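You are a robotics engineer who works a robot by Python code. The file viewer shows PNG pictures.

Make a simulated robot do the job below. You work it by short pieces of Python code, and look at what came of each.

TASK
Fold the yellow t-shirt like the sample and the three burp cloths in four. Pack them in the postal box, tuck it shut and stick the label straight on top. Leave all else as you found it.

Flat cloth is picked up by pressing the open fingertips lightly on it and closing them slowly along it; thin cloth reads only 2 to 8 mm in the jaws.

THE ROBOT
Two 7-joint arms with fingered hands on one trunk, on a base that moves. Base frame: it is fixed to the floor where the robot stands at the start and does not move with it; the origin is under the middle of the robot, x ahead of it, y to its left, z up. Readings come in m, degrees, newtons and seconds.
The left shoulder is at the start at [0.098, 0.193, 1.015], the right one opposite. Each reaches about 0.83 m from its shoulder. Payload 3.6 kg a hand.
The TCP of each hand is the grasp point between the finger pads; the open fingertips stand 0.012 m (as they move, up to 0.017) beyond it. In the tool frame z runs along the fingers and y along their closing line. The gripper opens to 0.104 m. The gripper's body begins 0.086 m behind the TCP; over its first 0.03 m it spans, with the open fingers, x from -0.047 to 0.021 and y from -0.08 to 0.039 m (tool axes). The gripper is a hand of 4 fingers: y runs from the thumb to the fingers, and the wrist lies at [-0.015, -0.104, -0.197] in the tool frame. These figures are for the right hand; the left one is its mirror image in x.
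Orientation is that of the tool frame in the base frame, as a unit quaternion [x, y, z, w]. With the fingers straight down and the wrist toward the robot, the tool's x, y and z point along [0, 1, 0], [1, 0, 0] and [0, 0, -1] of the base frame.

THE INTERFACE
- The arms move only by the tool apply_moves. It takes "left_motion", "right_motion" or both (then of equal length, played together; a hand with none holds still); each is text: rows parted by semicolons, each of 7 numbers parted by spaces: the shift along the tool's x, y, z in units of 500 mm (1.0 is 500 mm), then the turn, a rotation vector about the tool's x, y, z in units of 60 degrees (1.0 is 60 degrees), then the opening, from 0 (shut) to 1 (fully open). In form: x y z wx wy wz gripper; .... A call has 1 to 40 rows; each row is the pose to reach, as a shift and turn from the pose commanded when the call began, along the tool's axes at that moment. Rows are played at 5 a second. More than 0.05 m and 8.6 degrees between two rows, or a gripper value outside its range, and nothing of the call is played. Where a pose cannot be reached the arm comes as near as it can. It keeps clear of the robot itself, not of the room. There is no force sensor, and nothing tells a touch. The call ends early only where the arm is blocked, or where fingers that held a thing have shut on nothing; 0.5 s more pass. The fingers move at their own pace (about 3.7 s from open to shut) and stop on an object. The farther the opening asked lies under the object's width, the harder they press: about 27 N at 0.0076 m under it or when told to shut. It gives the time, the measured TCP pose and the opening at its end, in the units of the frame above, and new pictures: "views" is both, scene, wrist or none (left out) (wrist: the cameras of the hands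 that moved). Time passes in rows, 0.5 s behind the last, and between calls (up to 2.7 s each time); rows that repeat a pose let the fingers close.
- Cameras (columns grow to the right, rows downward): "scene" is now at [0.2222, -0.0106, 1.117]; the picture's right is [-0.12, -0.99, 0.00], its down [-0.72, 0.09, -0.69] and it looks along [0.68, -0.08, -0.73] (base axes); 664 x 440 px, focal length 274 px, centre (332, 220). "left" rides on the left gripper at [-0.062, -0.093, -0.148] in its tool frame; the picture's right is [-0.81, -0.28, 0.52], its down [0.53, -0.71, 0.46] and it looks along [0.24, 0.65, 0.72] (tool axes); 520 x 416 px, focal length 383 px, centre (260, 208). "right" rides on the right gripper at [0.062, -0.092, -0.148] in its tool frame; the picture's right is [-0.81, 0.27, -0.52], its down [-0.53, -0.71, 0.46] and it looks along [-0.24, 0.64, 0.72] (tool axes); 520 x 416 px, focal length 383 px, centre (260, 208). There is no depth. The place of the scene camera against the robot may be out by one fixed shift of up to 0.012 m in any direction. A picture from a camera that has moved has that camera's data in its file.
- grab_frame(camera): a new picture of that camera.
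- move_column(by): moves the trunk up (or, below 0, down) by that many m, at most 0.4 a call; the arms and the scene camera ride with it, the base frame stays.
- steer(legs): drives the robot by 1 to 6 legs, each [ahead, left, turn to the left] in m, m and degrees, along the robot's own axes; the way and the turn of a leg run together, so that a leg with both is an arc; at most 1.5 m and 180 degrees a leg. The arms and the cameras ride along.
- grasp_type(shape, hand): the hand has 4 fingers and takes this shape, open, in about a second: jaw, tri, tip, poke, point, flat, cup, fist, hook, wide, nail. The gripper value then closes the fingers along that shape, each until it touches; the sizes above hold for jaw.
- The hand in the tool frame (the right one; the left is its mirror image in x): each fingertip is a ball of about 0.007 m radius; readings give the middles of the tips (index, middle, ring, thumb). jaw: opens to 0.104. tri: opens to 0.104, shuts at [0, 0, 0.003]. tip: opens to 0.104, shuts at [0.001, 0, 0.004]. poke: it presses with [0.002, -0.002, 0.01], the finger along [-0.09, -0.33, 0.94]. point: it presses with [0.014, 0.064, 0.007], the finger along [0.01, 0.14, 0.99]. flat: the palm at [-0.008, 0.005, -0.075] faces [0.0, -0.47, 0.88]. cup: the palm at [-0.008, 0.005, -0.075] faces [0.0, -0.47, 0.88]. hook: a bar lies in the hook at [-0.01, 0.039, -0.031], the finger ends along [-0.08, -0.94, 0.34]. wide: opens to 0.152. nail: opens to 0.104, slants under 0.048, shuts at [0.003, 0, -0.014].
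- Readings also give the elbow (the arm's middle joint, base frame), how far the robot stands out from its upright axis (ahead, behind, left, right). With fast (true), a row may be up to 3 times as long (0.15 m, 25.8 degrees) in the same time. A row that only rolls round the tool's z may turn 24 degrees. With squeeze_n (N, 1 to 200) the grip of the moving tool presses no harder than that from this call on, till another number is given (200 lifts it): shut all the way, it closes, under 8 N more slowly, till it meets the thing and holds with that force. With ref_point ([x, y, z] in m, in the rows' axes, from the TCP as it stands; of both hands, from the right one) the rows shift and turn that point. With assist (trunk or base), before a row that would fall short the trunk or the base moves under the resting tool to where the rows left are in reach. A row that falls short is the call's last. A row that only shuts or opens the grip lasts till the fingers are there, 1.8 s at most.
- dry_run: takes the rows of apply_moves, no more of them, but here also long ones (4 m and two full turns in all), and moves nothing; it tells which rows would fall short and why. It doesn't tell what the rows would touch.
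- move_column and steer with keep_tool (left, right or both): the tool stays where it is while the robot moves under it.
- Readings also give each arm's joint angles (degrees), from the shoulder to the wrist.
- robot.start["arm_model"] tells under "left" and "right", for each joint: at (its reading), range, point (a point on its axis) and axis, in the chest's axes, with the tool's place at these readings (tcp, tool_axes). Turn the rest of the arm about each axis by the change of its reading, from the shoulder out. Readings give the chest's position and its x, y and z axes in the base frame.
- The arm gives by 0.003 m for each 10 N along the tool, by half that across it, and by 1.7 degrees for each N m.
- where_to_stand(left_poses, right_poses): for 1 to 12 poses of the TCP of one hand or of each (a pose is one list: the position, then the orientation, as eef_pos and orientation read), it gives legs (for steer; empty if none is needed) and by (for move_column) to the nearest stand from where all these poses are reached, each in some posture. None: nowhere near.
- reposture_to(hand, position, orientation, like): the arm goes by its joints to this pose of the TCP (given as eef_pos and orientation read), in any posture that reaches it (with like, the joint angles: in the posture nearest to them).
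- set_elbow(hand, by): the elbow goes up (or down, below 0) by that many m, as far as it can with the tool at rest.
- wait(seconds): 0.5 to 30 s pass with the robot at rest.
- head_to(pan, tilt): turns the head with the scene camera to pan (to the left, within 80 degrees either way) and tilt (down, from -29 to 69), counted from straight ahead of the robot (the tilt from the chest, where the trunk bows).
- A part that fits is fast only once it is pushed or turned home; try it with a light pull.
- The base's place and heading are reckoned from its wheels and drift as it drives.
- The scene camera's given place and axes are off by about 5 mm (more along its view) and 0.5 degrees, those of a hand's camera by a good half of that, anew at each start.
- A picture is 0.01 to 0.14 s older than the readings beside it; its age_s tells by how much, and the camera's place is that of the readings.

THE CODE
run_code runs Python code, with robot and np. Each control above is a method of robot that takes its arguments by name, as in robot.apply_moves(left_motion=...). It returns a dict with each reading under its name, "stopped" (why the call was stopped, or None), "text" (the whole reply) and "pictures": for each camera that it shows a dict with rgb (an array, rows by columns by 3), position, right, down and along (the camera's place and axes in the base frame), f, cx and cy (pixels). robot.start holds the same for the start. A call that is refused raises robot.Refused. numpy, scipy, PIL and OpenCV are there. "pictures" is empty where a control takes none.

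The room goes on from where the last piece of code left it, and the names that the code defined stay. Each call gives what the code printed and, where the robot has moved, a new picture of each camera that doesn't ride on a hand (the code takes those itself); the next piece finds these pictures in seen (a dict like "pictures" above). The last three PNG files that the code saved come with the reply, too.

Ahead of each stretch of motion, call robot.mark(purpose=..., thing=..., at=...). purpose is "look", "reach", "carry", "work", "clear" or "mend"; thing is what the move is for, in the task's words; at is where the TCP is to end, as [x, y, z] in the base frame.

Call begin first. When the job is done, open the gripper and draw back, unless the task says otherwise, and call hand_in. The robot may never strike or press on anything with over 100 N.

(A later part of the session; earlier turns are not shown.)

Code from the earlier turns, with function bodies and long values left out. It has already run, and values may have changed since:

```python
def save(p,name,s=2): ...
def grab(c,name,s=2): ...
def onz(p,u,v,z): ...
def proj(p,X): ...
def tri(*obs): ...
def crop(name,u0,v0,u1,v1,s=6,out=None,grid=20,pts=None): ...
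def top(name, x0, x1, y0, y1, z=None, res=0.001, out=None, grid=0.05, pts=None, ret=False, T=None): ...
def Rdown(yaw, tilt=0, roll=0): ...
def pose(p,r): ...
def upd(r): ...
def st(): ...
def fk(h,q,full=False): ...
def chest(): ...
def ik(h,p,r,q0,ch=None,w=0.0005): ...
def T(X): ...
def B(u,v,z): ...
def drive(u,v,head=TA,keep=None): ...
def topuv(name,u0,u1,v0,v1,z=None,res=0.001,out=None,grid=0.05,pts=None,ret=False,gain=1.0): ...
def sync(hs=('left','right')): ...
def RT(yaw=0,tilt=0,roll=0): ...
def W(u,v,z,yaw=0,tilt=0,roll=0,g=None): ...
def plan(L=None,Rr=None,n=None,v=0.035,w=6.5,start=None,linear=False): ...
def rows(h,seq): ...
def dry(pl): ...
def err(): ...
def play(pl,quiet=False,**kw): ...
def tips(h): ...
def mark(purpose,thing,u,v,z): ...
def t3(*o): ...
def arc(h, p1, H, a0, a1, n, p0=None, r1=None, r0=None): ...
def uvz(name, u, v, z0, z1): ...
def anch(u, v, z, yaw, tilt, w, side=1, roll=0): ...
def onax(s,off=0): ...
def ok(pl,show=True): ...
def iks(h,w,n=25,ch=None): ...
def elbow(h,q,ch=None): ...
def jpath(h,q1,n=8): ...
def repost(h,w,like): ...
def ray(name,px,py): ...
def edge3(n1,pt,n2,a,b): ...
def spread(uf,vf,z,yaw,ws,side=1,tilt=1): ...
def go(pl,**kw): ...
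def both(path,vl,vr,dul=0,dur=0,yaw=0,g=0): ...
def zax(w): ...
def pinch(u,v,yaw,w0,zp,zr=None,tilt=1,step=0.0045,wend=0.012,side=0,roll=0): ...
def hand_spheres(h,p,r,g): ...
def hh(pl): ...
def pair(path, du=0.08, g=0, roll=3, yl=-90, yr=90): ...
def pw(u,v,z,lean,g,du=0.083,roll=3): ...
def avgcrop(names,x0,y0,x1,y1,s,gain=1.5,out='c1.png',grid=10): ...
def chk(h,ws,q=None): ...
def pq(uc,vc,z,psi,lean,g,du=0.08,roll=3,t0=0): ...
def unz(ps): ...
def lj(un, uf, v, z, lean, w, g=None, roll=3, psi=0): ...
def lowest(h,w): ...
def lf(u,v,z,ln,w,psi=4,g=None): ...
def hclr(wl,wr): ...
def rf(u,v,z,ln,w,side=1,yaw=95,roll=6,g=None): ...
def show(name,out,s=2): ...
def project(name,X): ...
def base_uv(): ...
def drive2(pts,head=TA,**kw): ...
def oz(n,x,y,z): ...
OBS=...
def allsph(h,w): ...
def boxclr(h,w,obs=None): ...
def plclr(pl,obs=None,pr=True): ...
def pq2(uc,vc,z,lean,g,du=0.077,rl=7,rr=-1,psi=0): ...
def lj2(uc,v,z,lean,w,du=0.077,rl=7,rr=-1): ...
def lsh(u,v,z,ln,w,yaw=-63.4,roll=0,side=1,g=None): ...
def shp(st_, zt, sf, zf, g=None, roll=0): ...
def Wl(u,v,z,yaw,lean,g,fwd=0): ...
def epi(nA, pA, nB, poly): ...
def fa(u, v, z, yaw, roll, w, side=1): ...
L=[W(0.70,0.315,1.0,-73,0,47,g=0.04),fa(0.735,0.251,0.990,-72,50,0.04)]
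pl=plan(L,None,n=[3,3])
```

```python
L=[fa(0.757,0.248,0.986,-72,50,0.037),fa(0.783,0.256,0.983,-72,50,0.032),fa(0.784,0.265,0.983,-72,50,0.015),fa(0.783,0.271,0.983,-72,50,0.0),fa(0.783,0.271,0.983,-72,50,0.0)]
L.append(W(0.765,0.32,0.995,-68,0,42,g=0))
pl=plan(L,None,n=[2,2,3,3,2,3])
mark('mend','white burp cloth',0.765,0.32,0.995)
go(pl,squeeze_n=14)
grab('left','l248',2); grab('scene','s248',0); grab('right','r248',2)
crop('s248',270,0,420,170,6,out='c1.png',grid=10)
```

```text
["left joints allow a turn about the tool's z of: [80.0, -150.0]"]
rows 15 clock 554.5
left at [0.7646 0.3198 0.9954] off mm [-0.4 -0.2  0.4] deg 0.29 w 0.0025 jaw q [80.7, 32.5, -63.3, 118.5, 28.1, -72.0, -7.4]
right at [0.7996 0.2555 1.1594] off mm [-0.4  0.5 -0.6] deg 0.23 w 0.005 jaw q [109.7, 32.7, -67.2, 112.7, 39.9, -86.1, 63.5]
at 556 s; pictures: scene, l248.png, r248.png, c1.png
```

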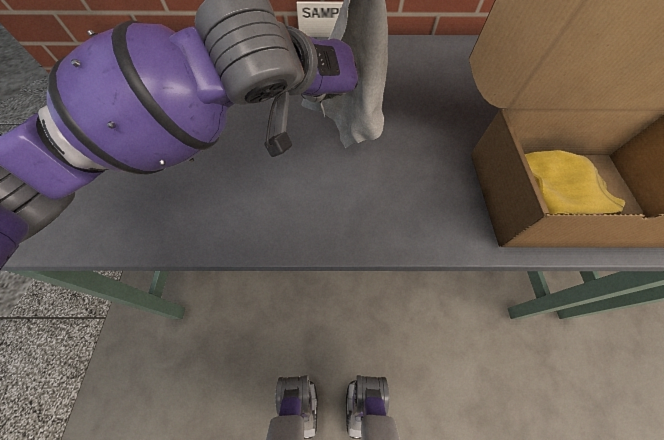

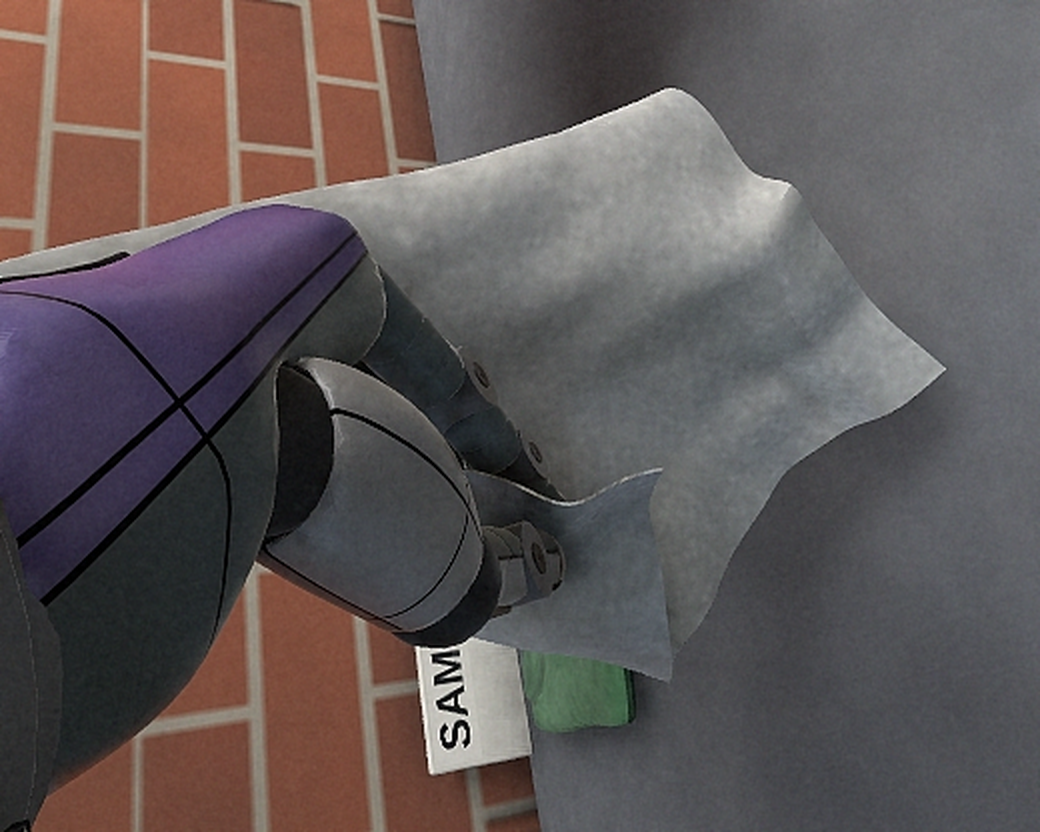

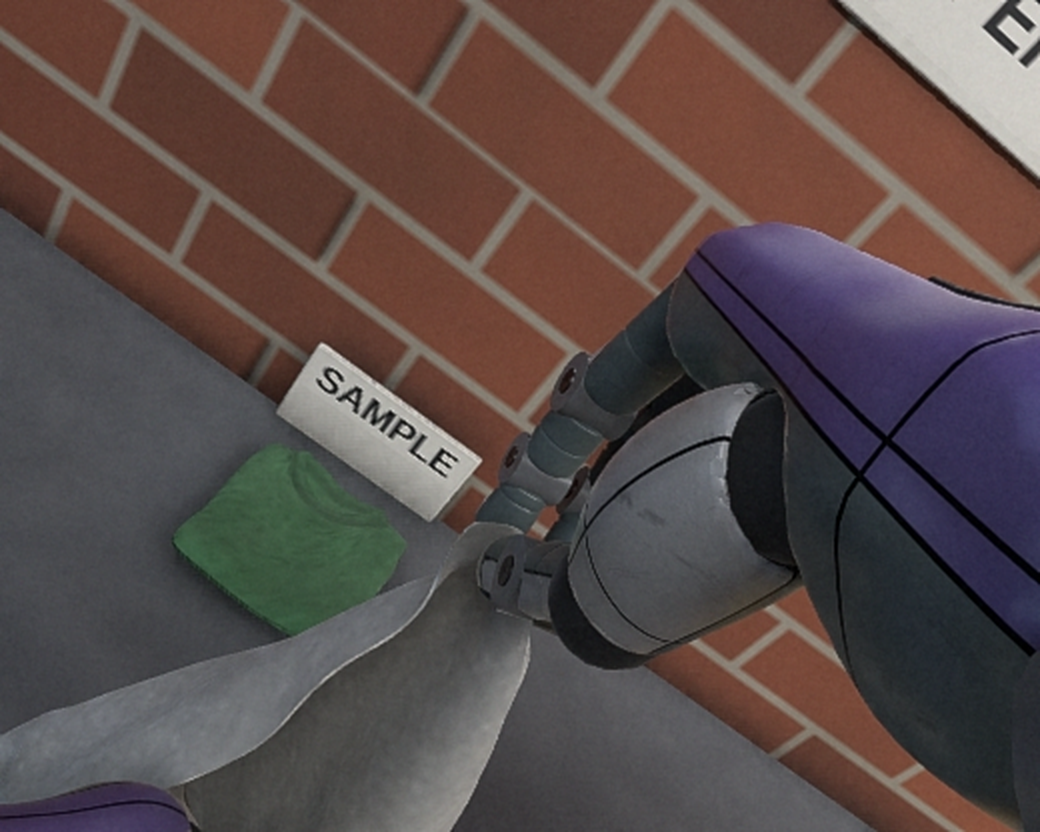

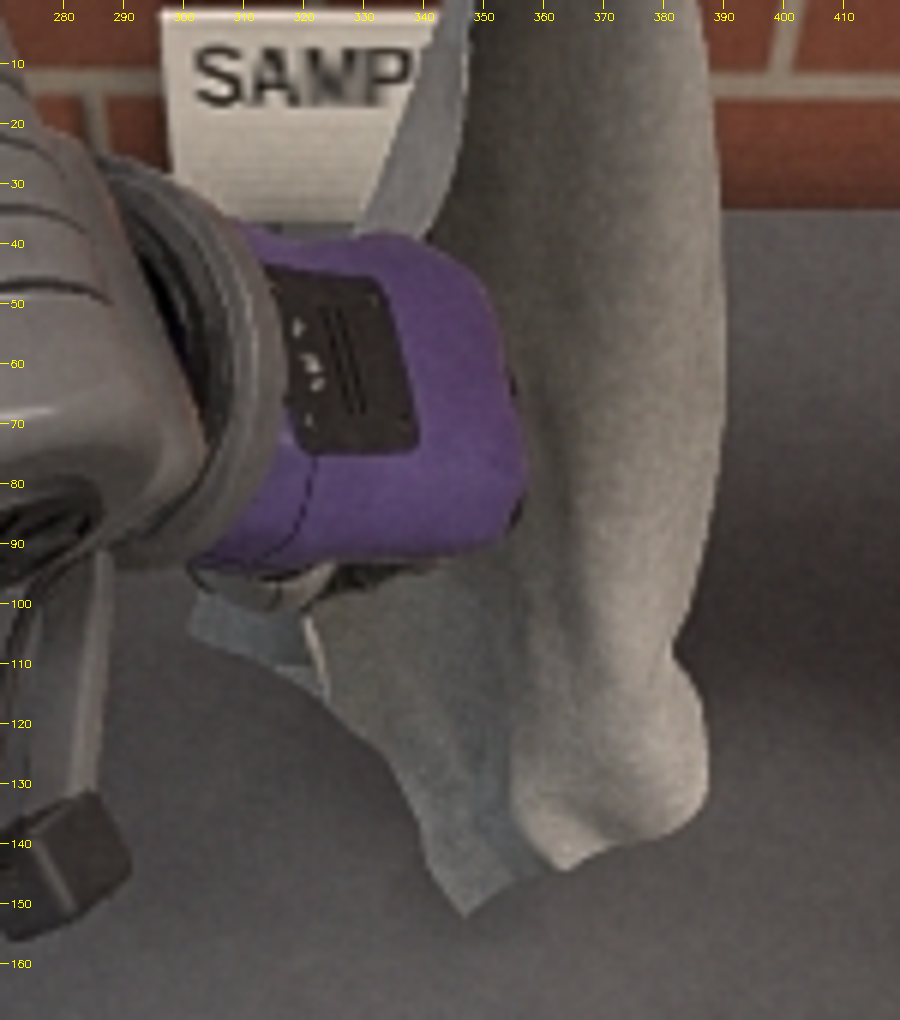

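```python
Rr=[W(0.80,0.255,1.145,28,16,0,g=0),W(0.795,0.252,1.115,55,8,0,g=0),W(0.79,0.25,1.085,78,3,3,g=0)]
L=[W(0.70,0.315,1.015,-76,0,28,g=0),W(0.643,0.28,1.045,-86,0,14,g=0),W(0.616,0.25,1.085,-94,3,5,g=0)]
chk('left',L);chk('right',Rr)
pl=plan(L,Rr,n=[4,4,4]); c=hh(pl); m=plclr(pl); print(np.round(c,3))
print(np.round([np.linalg.norm(a[0]-b[0]) for a,b in zip(pl['left'],pl['right'])],3))
if min(c)>0.008 and m>0.008:
    mark('mend','white burp cloth',0.616,0.25,1.085)
    go(pl)
    grab('left','l249',2); grab('scene','s249',2); grab('right','r249',2)
```

```text
left [0.7   0.315 1.015] [ 83.  36. -58. 125.  51. -75.  -9.] 0.0
left [0.643 0.28  1.045] [ 87.  31. -54. 123.  72. -81. -11.] 0.0
left [0.616 0.25  1.085] [ 91.  24. -50. 116.  86. -85. -13.] 0.0
right [0.8   0.255 1.145] [107.  37. -63. 106.  58. -71.  39.] 0.0
right [0.795 0.252 1.115] [102.  34. -57.  92.  82. -71.  -2.] 0.0
right [0.79  0.25  1.085] [102.  27. -55.  74.  95. -83. -33.] 0.0
{('right', 'lid'): (0.002, 11)}
[0.067 0.069 0.071 0.075 0.08  0.084 0.087 0.084 0.079 0.077 0.076 0.076]
[0.179 0.177 0.175 0.175 0.174 0.172 0.17  0.17  0.17  0.171 0.172 0.174]
at 556 s; pictures: none, as the robot has not moved
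```

```python
OBS['lid']=((0.785,-0.33,0.946),(0.795,-0.025,1.25)); OBS['flaps']=((0.785,-0.445,0.946),(0.795,0.088,1.15))
Rr=[W(0.80,0.26,1.145,28,16,0,g=0),W(0.793,0.265,1.115,52,8,0,g=0),W(0.786,0.27,1.085,70,5,3,g=0)]
L=[W(0.70,0.32,1.015,-76,0,28,g=0),W(0.641,0.295,1.045,-86,0,14,g=0),W(0.611,0.27,1.085,-94,3,5,g=0)]
Rr2=[W(0.786,0.285,1.03,70,2,3,g=0),W(0.786,0.36,0.95,72,0,3,g=0),W(0.786,0.44,0.875,72,-3,3,g=0),W(0.786,0.48,0.845,72,-5,3,g=0)]
L2=[W(0.611,0.285,1.03,-94,5,5,g=0),W(0.611,0.36,0.95,-94,10,5,g=0),W(0.611,0.44,0.875,-94,20,5,g=0),W(0.611,0.48,0.845,-94,25,5,g=0)]
chk('left',L+L2);chk('right',Rr+Rr2)
pl=plan(L+L2,Rr+Rr2,n=[4,4,4,3,4,4,3]); c=hh(pl); m=plclr(pl); print(min(c),ok(pl))
```

```text
left [0.7   0.32  1.015] [ 83.  37. -57. 125.  52. -75. -10.] 0.0
left [0.641 0.295 1.045] [ 87.  34. -53. 124.  74. -81. -12.] 0.0
left [0.611 0.27  1.085] [ 91.  28. -49. 119.  88. -84. -14.] 0.0
left [0.611 0.285 1.03 ] [ 82.  34. -50. 121.  85. -78. -20.] 0.0
left [0.611 0.36  0.95 ] [ 64.  49. -45. 121.  91. -67. -42.] 0.0
left [0.611 0.44  0.875] [ 43.  56. -33. 107. 109. -63. -77.] 0.0
left [0.611 0.48  0.845] [ 37.  55. -29.  96. 118. -68. -92.] 0.0
right [0.8   0.26  1.145] [107.  36. -63. 106.  57. -71.  39.] 0.0
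right [0.793 0.265 1.115] [103.  33. -59.  93.  79. -71.   4.] 0.0
right [0.786 0.27  1.085] [101.  28. -56.  81.  91. -76. -21.] 0.0
right [0.786 0.285 1.03 ] [ 97.  26. -60.  80.  87. -73. -22.] 0.0
right [0.786 0.36  0.95 ] [ 93.  14. -66.  71.  81. -66. -23.] 0.0
right [0.786 0.44  0.875] [ 91.  -3. -71.  48.  77. -59. -28.] 0.0
right [0.786 0.48  0.845] [ 92. -20. -69.  20.  80. -56. -41.] 0.0
{}
0.06024704524718871 True
at 559 s; pictures: scene
```

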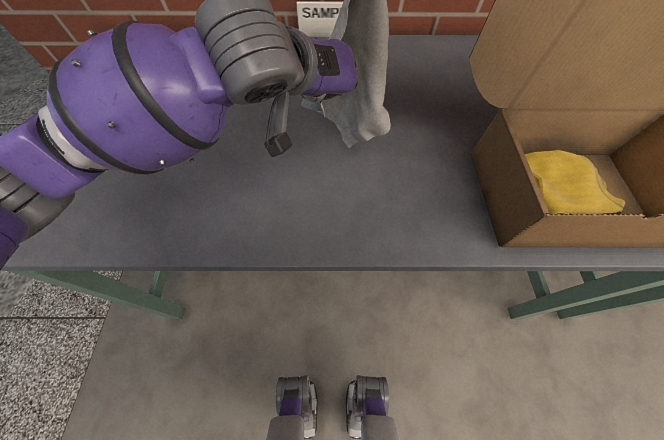

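```python
Rr=[W(0.80,0.255,1.145,28,16,0,g=0),W(0.793,0.25,1.115,52,8,0,g=0),W(0.786,0.245,1.085,70,5,3,g=0)]
L=[W(0.70,0.315,1.015,-76,0,28,g=0),W(0.641,0.28,1.045,-86,0,14,g=0),W(0.610,0.245,1.085,-94,3,5,g=0)]
pl=plan(L,Rr,n=[4,4,4]); c=hh(pl); m=plclr(pl); print(np.round(c,3))
print(np.round([np.linalg.norm(a[0]-b[0]) for a,b in zip(pl['left'],pl['right'])],3))
if min(c)>0.008 and m>0.008:
    mark('mend','white burp cloth',0.61,0.245,1.085)
    go(pl)
    grab('left','l249',2); grab('scene','s249',2); grab('right','r249',2)
```

```text
{}
[0.067 0.069 0.071 0.075 0.08  0.083 0.086 0.081 0.074 0.069 0.065 0.063]
[0.179 0.177 0.175 0.175 0.174 0.172 0.171 0.17  0.17  0.172 0.174 0.176]
["left joints allow a turn about the tool's z of: [170.0, -170.0]", "right joints allow a turn about the tool's z of: [190.0, -60.0]"]
rows 12 clock 562.3
left at [0.6104 0.2458 1.085 ] off mm [0.4 0.8 0. ] deg 0.25 w 0.0022 jaw q [92.7, 24.8, -52.3, 117.0, 86.1, -83.3, -11.3]
right at [0.7859 0.245  1.0852] off mm [-0.1  0.   0.2] deg 0.17 w 0.005 jaw q [103.2, 33.1, -61.1, 82.2, 97.0, -73.7, -23.9]
at 564 s; pictures: scene, l249.png, s249.png, r249.png
```

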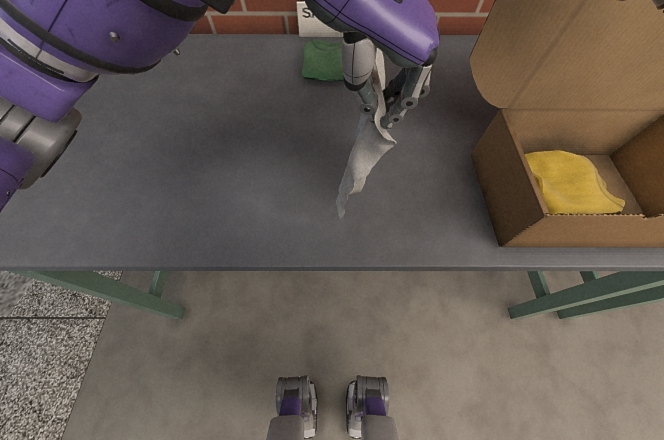

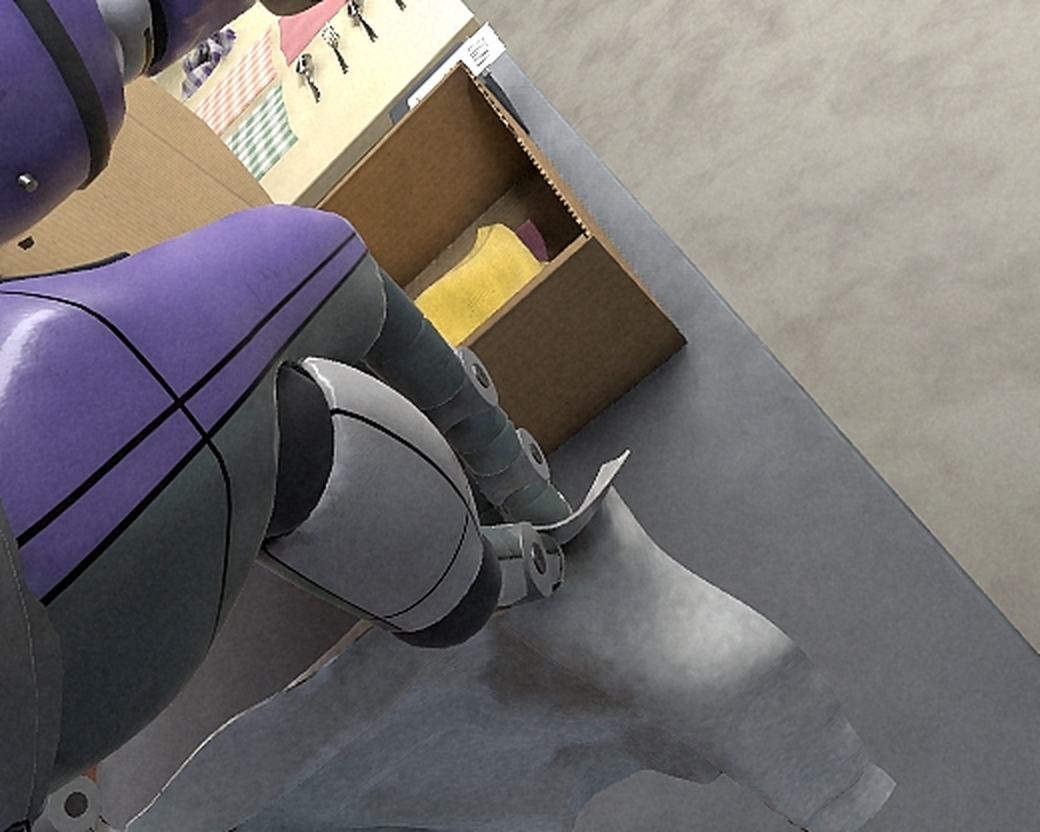

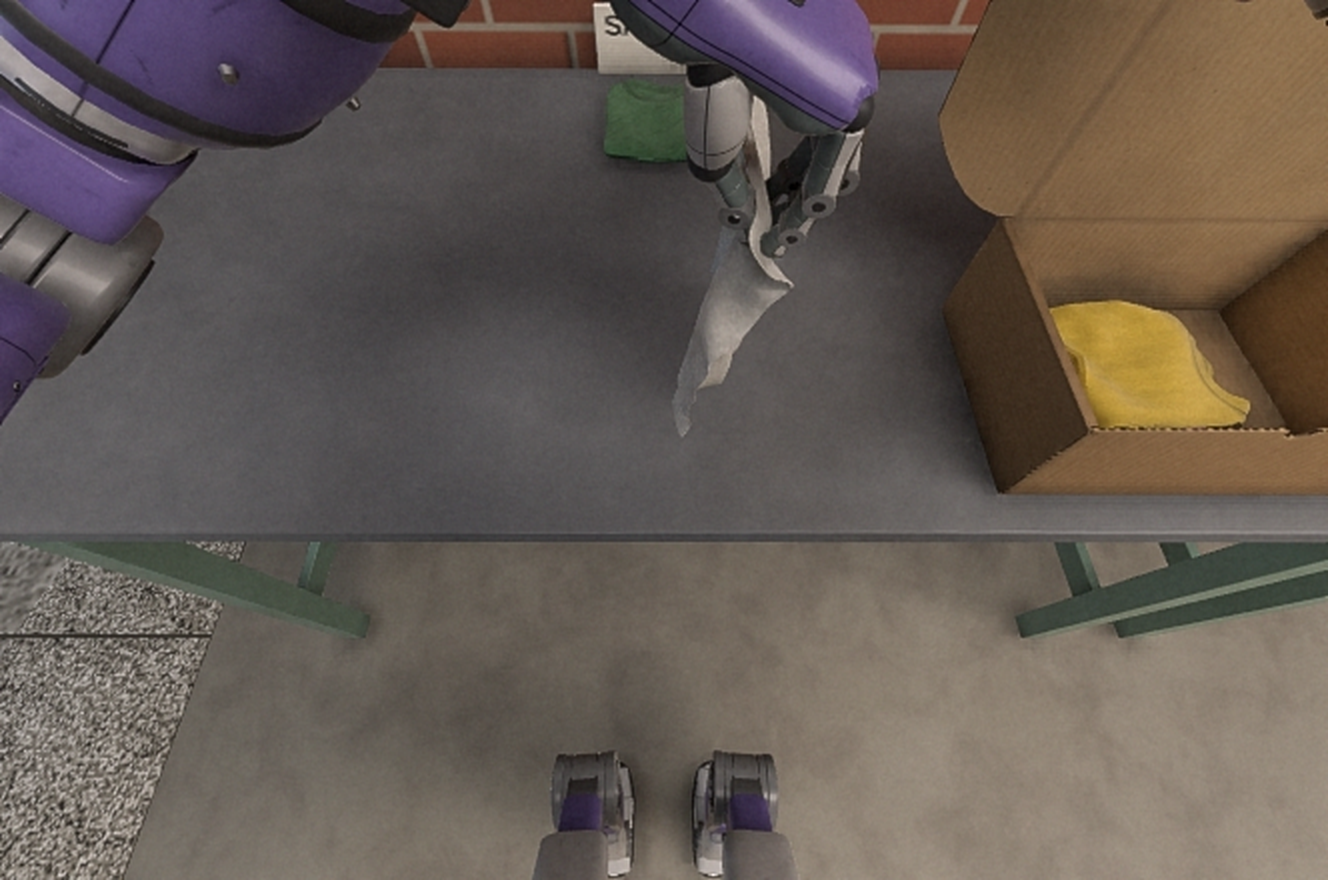

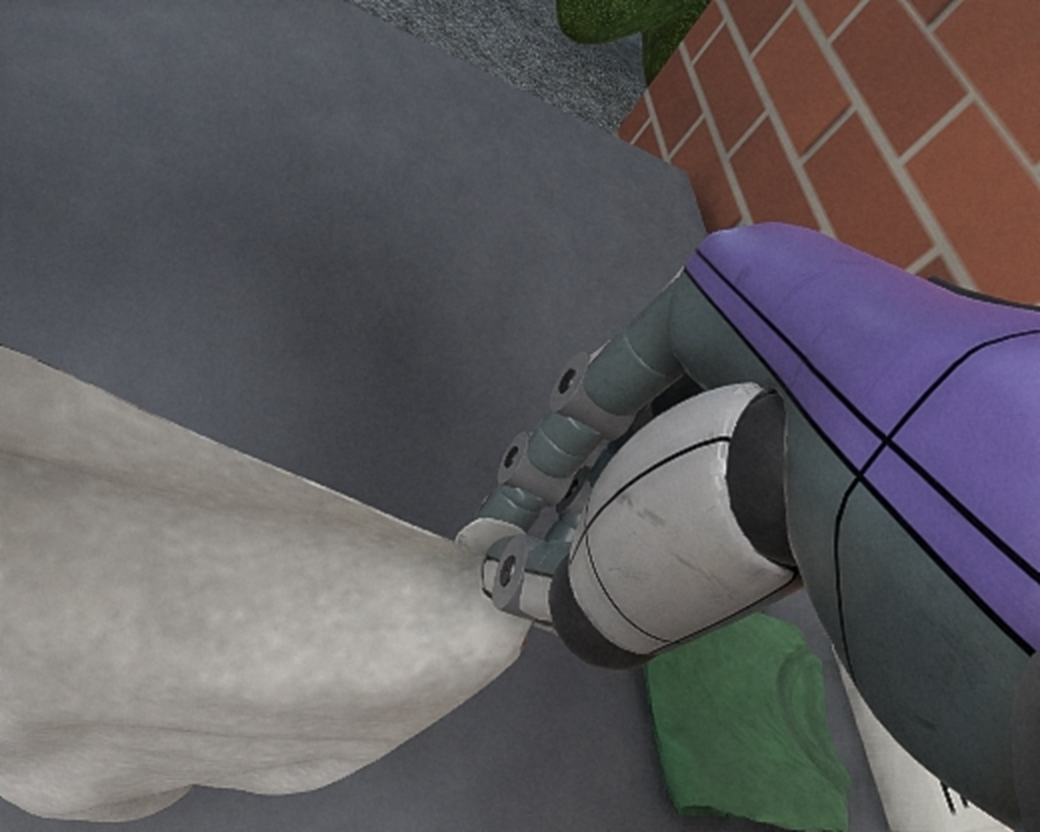

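```python
pp=[(0.238,1.06,0),(0.262,1.02,2),(0.325,0.96,6),(0.395,0.895,14)]
Rr=[W(0.786,v_,z_,70+i,4-ln*0.5,3,g=0) for i,(v_,z_,ln) in enumerate(pp)]
L=[W(0.609,v_,z_,-94,4+ln,3,g=0) for v_,z_,ln in pp]
pl=plan(L,Rr,n=[2,3,4,4]); c=hh(pl); m=plclr(pl); print(min(c))
if min(c)>0.008 and m>0.008:
    mark('work','white burp cloth',0.609,0.395,0.895)
    go(pl)
    grab('left','l250',2); grab('scene','s250',2); grab('right','r250',2)
```

```text
{('right', 'flaps'): (0.032, 4)}
0.0624489761213249
["left joints allow a turn about the tool's z of: [160.0, -130.0]", "right joints allow a turn about the tool's z of: [120.0, -20.0]"]
rows 13 clock 567.4
left at [0.6093 0.3955 0.8954] off mm [0.3 0.5 0.4] deg 0.26 w 0.0022 jaw q [52.0, 54.0, -41.9, 111.8, 103.1, -60.5, -63.6]
right at [0.7862 0.3954 0.8957] off mm [0.2 0.4 0.7] deg 0.15 w 0.005 jaw q [93.3, 6.5, -74.5, 59.2, 82.8, -60.2, -26.6]
at 569 s; pictures: scene, l250.png, s250.png, r250.png
```

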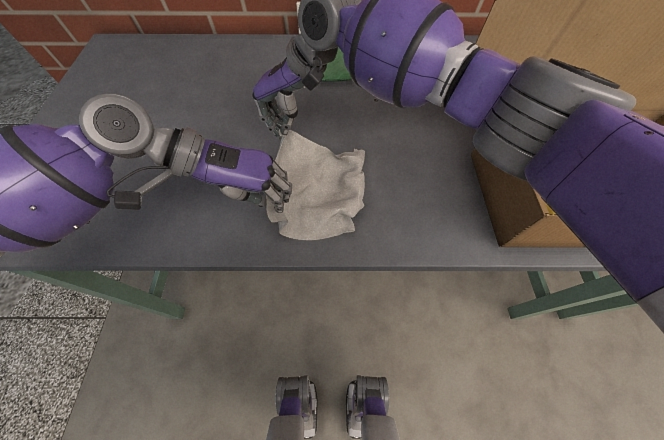

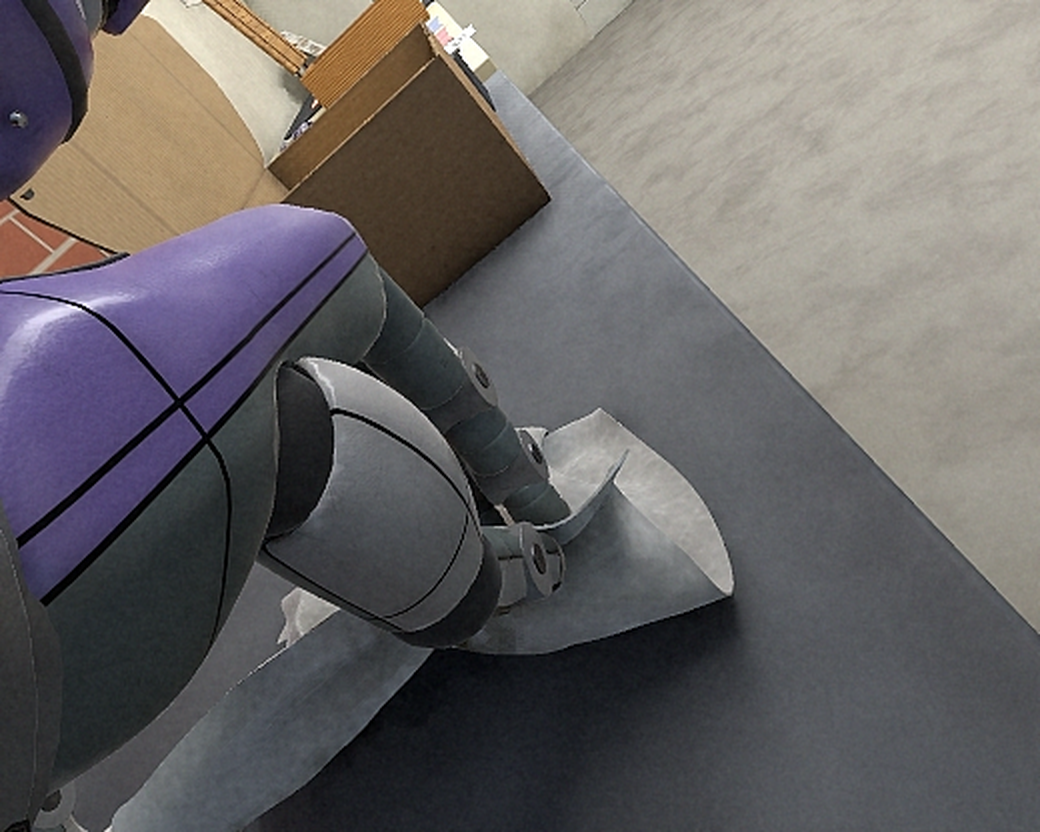

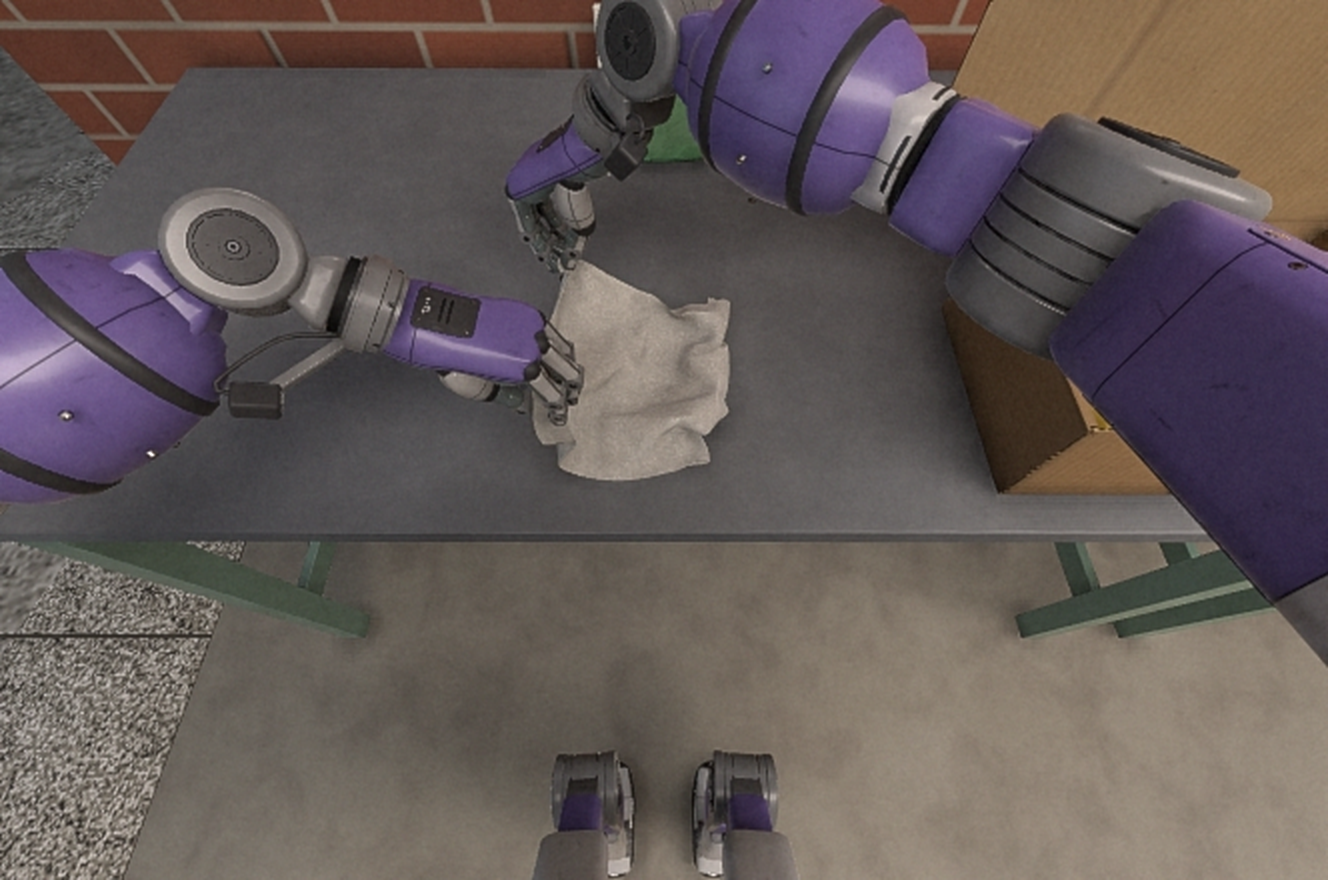

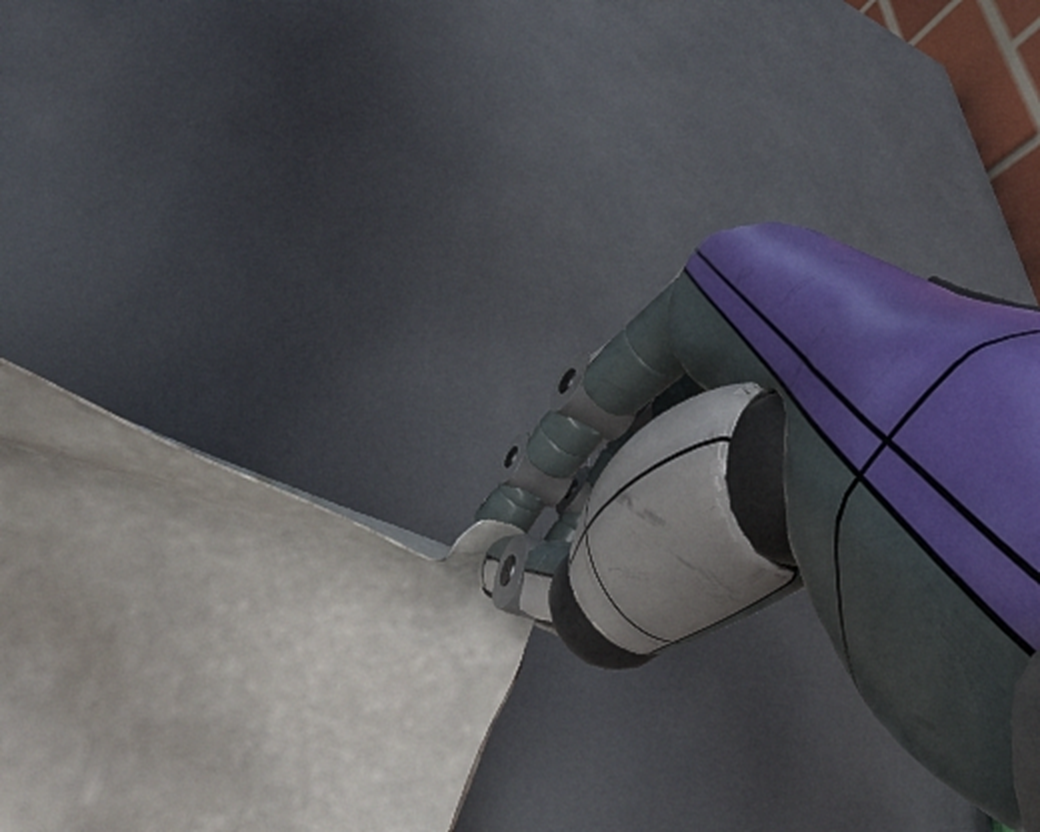

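```python
for i in range(4): grab('scene','s250_%d'%i,0)
avgcrop(['s250_%d'%i for i in range(4)],255,120,385,250,8,gain=1.5,out='c1.png',grid=10)
topuv('s250',0.53,0.86,0.17,0.50,z=0.826,res=0.0004,out='c2.png',grid=0.02,gain=1.4)
```

```text
at 569 s; pictures: c1.png, c2.png
```

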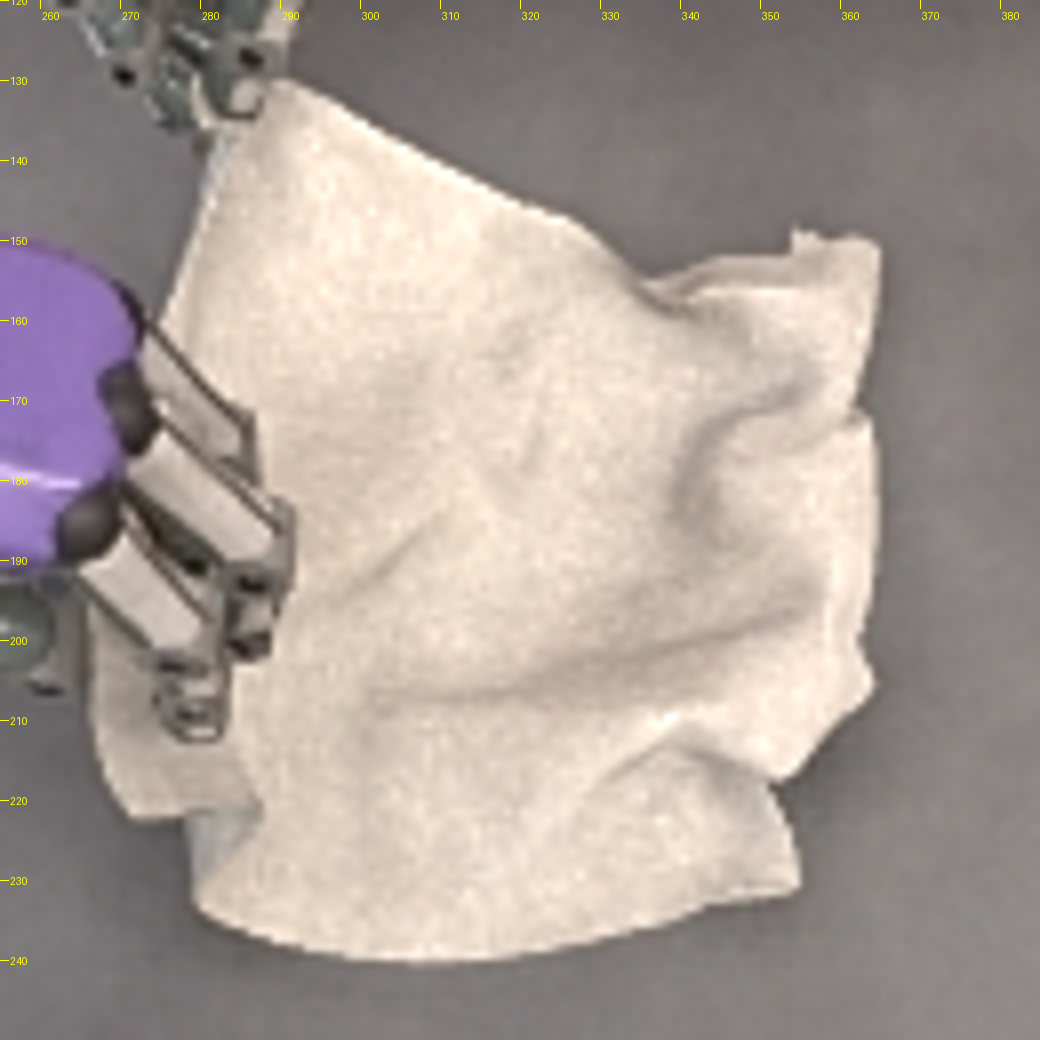

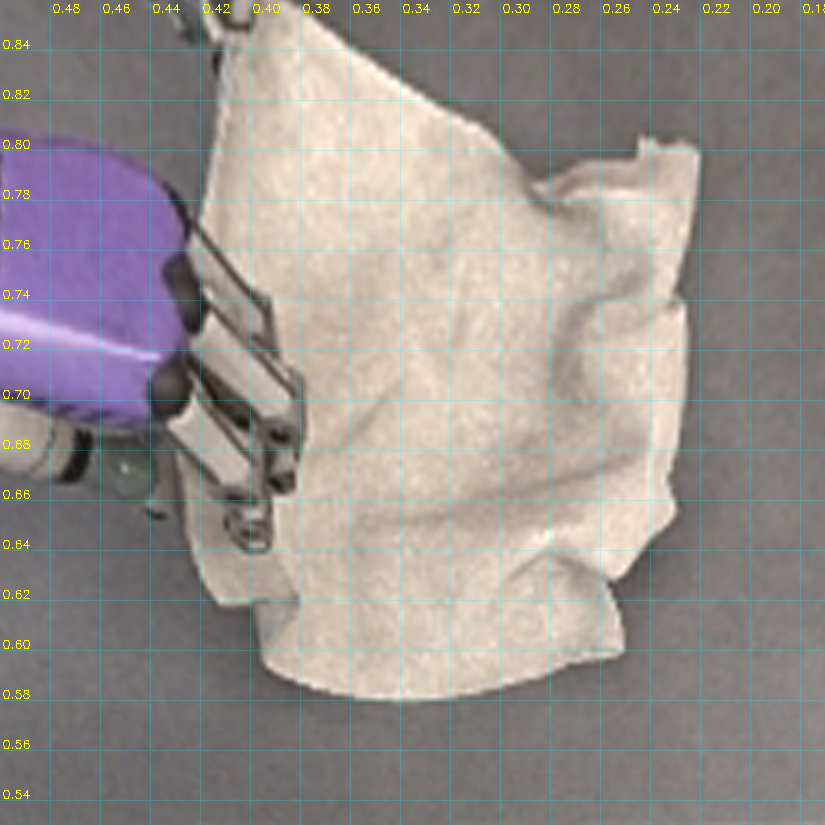

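```python
L=[W(0.608,0.445,0.862,-94,22,3,g=0),W(0.607,0.478,0.840,-94,24,2,g=0)]
Rr=[W(0.787,0.433,0.862,66,-3,2,g=0),W(0.789,0.458,0.8345,60,-3,0,g=0)]
n=[3,3]
for i,w in enumerate((0.012,0.018,0.024,0.030,0.034)):
    L.append(anch(0.607,0.470+0.003*i,0.8375-0.001*i,-93,[18,12,7,3,1][i],w,1))
    Rr.append(anch(0.7853,0.4515,0.8325,60,0,w,-1)); n.append(1)
L+=[anch(0.607,0.503,0.834,-92,0,0.036,1),anch(0.61,0.52,0.87,-85,0,0.04,1),W(0.63,0.57,0.93,-60,0,0,g=0.046)]
Rr+=[anch(0.7853,0.4515,0.8325,60,0,0.036,-1),anch(0.782,0.447,0.87,55,0,0.04,-1),W(0.77,0.36,0.95,35,0,0,g=0.046)]
n+=[2,2,4]
chk('left',L[1:2]+L[-3:]); chk('right',Rr[1:2]+Rr[-3:])
pl=plan(L,Rr,n=n); c=hh(pl); m=plclr(pl); print(min(c),[lowest('left',w)[0] for w in L[1:4]])
if min(c)>0.008 and m>0.008:
    mark('work','white burp cloth',0.607,0.478,0.84)
    go(pl)
    grab('left','l251',2); grab('scene','s251',0); grab('right','r251',2)
    topuv('s251',0.53,0.86,0.20,0.56,z=0.826,res=0.0004,out='c2.png',grid=0.02,gain=1.4)
```

```text
left [0.607 0.478 0.84 ] [ 41.  56. -33.  95. 118. -68. -90.] 0.0
left [0.608 0.528 0.834] [ 47.  61. -38. 104.  96. -70. -70.] 0.0
left [0.608 0.547 0.87 ] [ 46.  68. -35. 108. 100. -67. -64.] 0.0
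left [0.63 0.57 0.93] [ 45.  79. -30. 116.  98. -55. -36.] 0.0
right [0.789 0.458 0.834] [ 89.  -5. -80.  48.  69. -49.  -9.] 0.0
right [0.798 0.474 0.832] [ 89.  -8. -79.  43.  70. -45. -14.] 0.0
right [0.798 0.47  0.87 ] [ 92.  -4. -79.  53.  64. -49.   2.] 0.0
right [0.77 0.36 0.95] [ 93.  19. -74.  93.  49. -69.  37.] 0.0
{}
0.05951713920683044 [([0.607, 0.484, 0.834], 0.827), ([0.608, 0.496, 0.826], 0.819), ([0.609, 0.505, 0.827], 0.82)]
["left joints allow a turn about the tool's z of: [170.0, -110.0]", "right joints allow a turn about the tool's z of: [120.0, -90.0]"]
rows 19 clock 572.9
left at [0.6295 0.571  0.9303] off mm [-0.5  1.   0.3] deg 0.26 w 0.0451 jaw q [50.3, 80.8, -37.1, 115.6, 99.7, -52.7, -37.3]
right at [0.7704 0.3609 0.95  ] off mm [0.4 0.9 0. ] deg 0.26 w 0.0439 jaw q [100.5, 20.0, -84.1, 92.7, 53.2, -62.6, 42.5]
at 573 s; pictures: scene, l251.png, r251.png, c2.png
```

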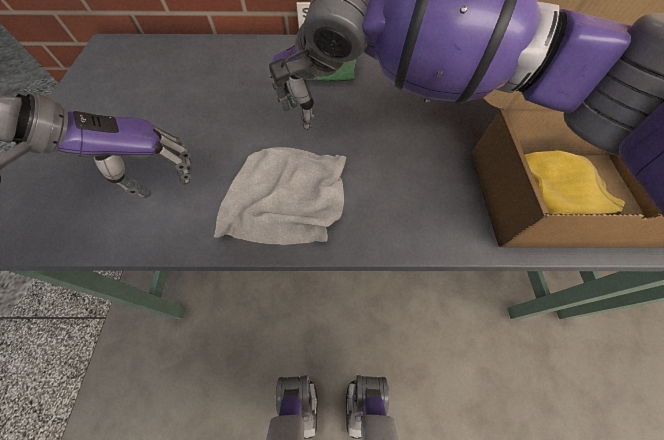

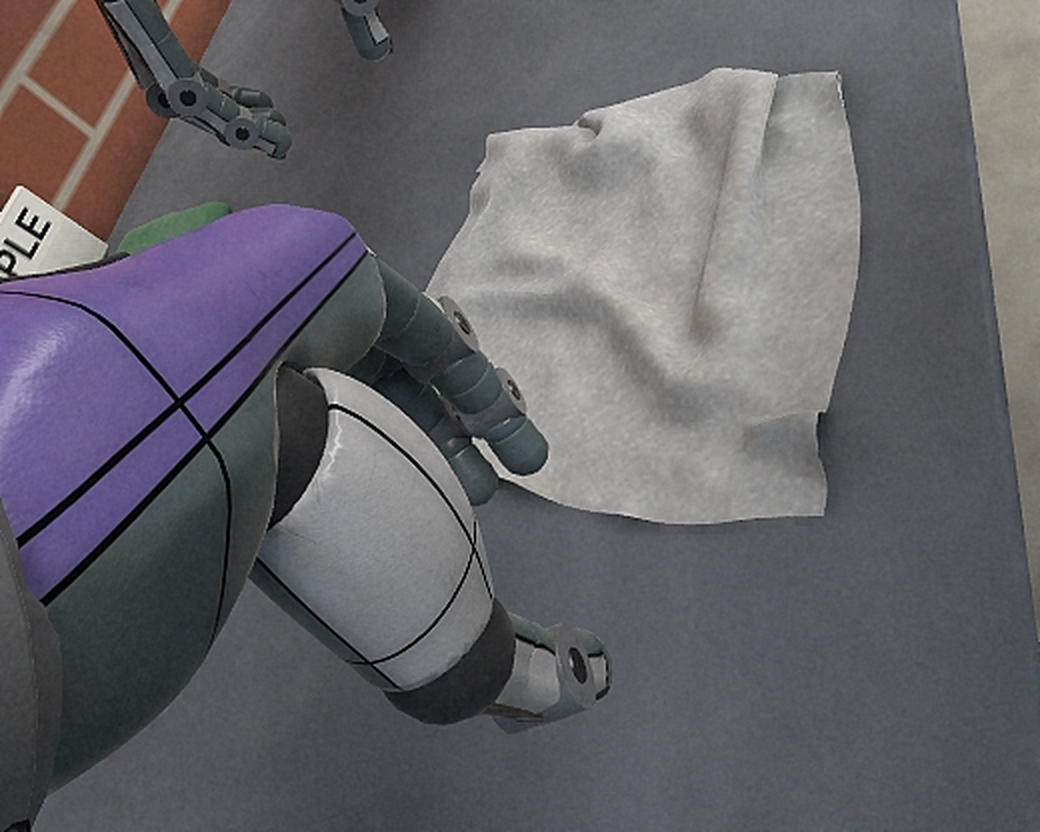

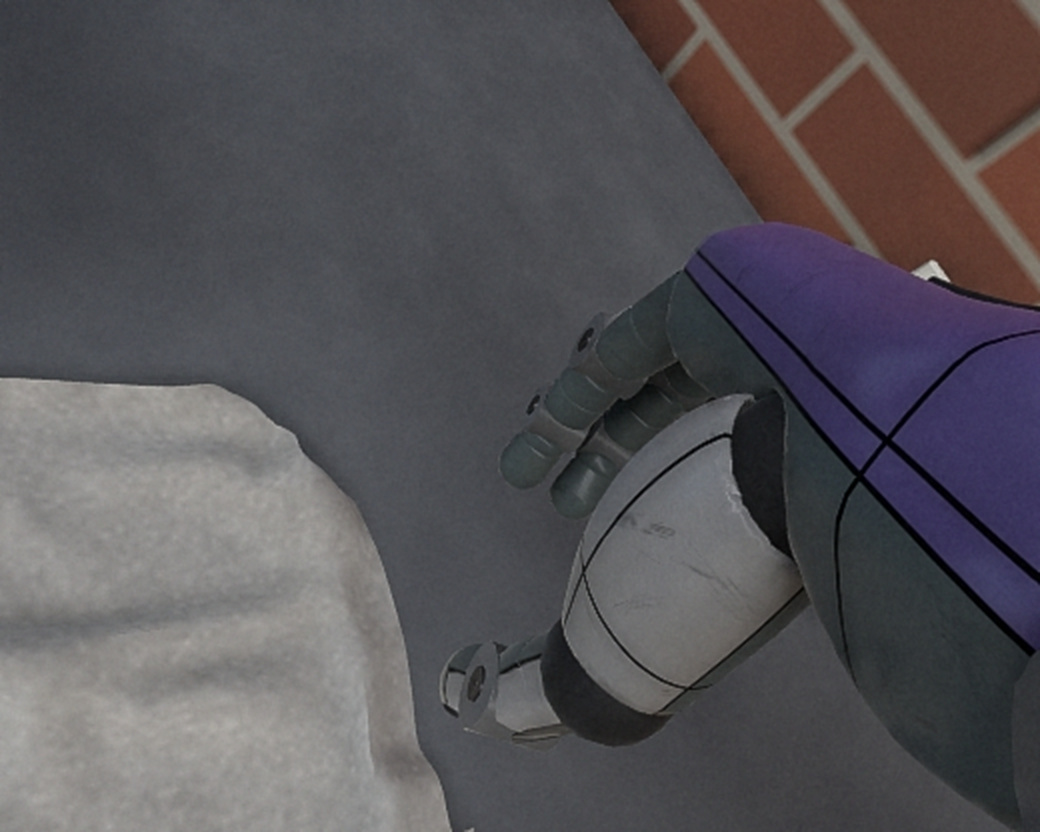

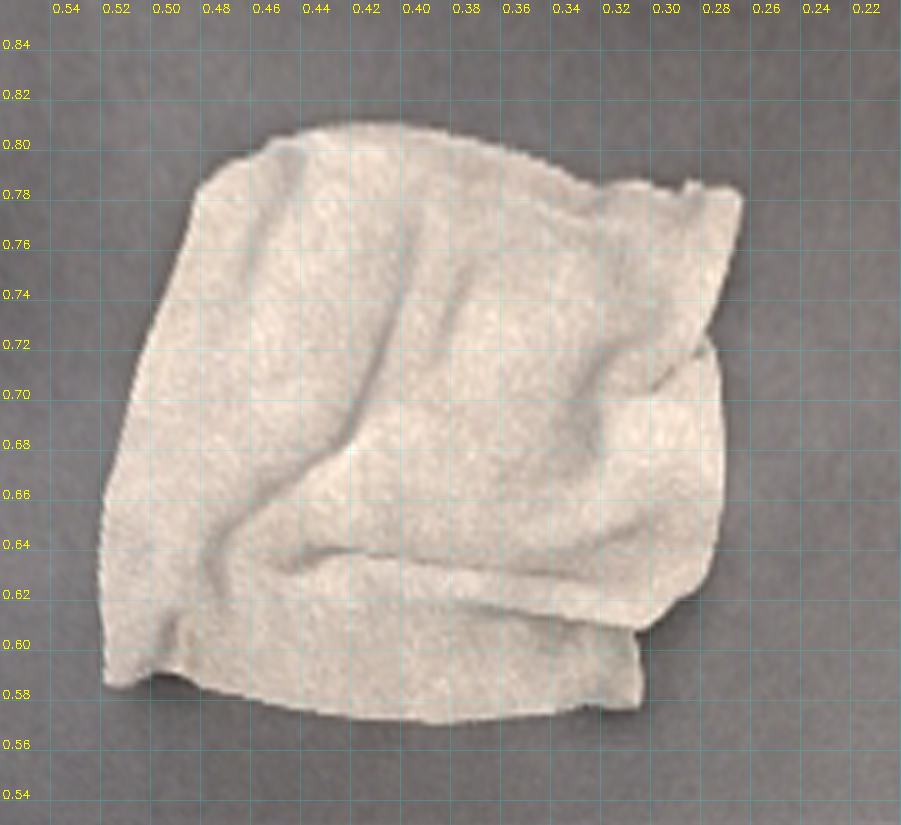

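```python
for i in range(5): grab('left','l251_%d'%i,0); grab('right','r251_%d'%i,0); grab('scene','s251_%d'%i,0)
avgcrop(['s251_%d'%i for i in range(5)],205,135,360,255,7,gain=1.5,out='c1.png',grid=10)
avgcrop(['l251_%d'%i for i in range(5)],200,20,440,275,4,gain=1.25,out='c2.png',grid=20)
avgcrop(['r251_%d'%i for i in range(5)],0,170,250,416,4,gain=1.5,out='c3.png',grid=20)
```

```text
at 573 s; pictures: c1.png, c2.png, c3.png
```

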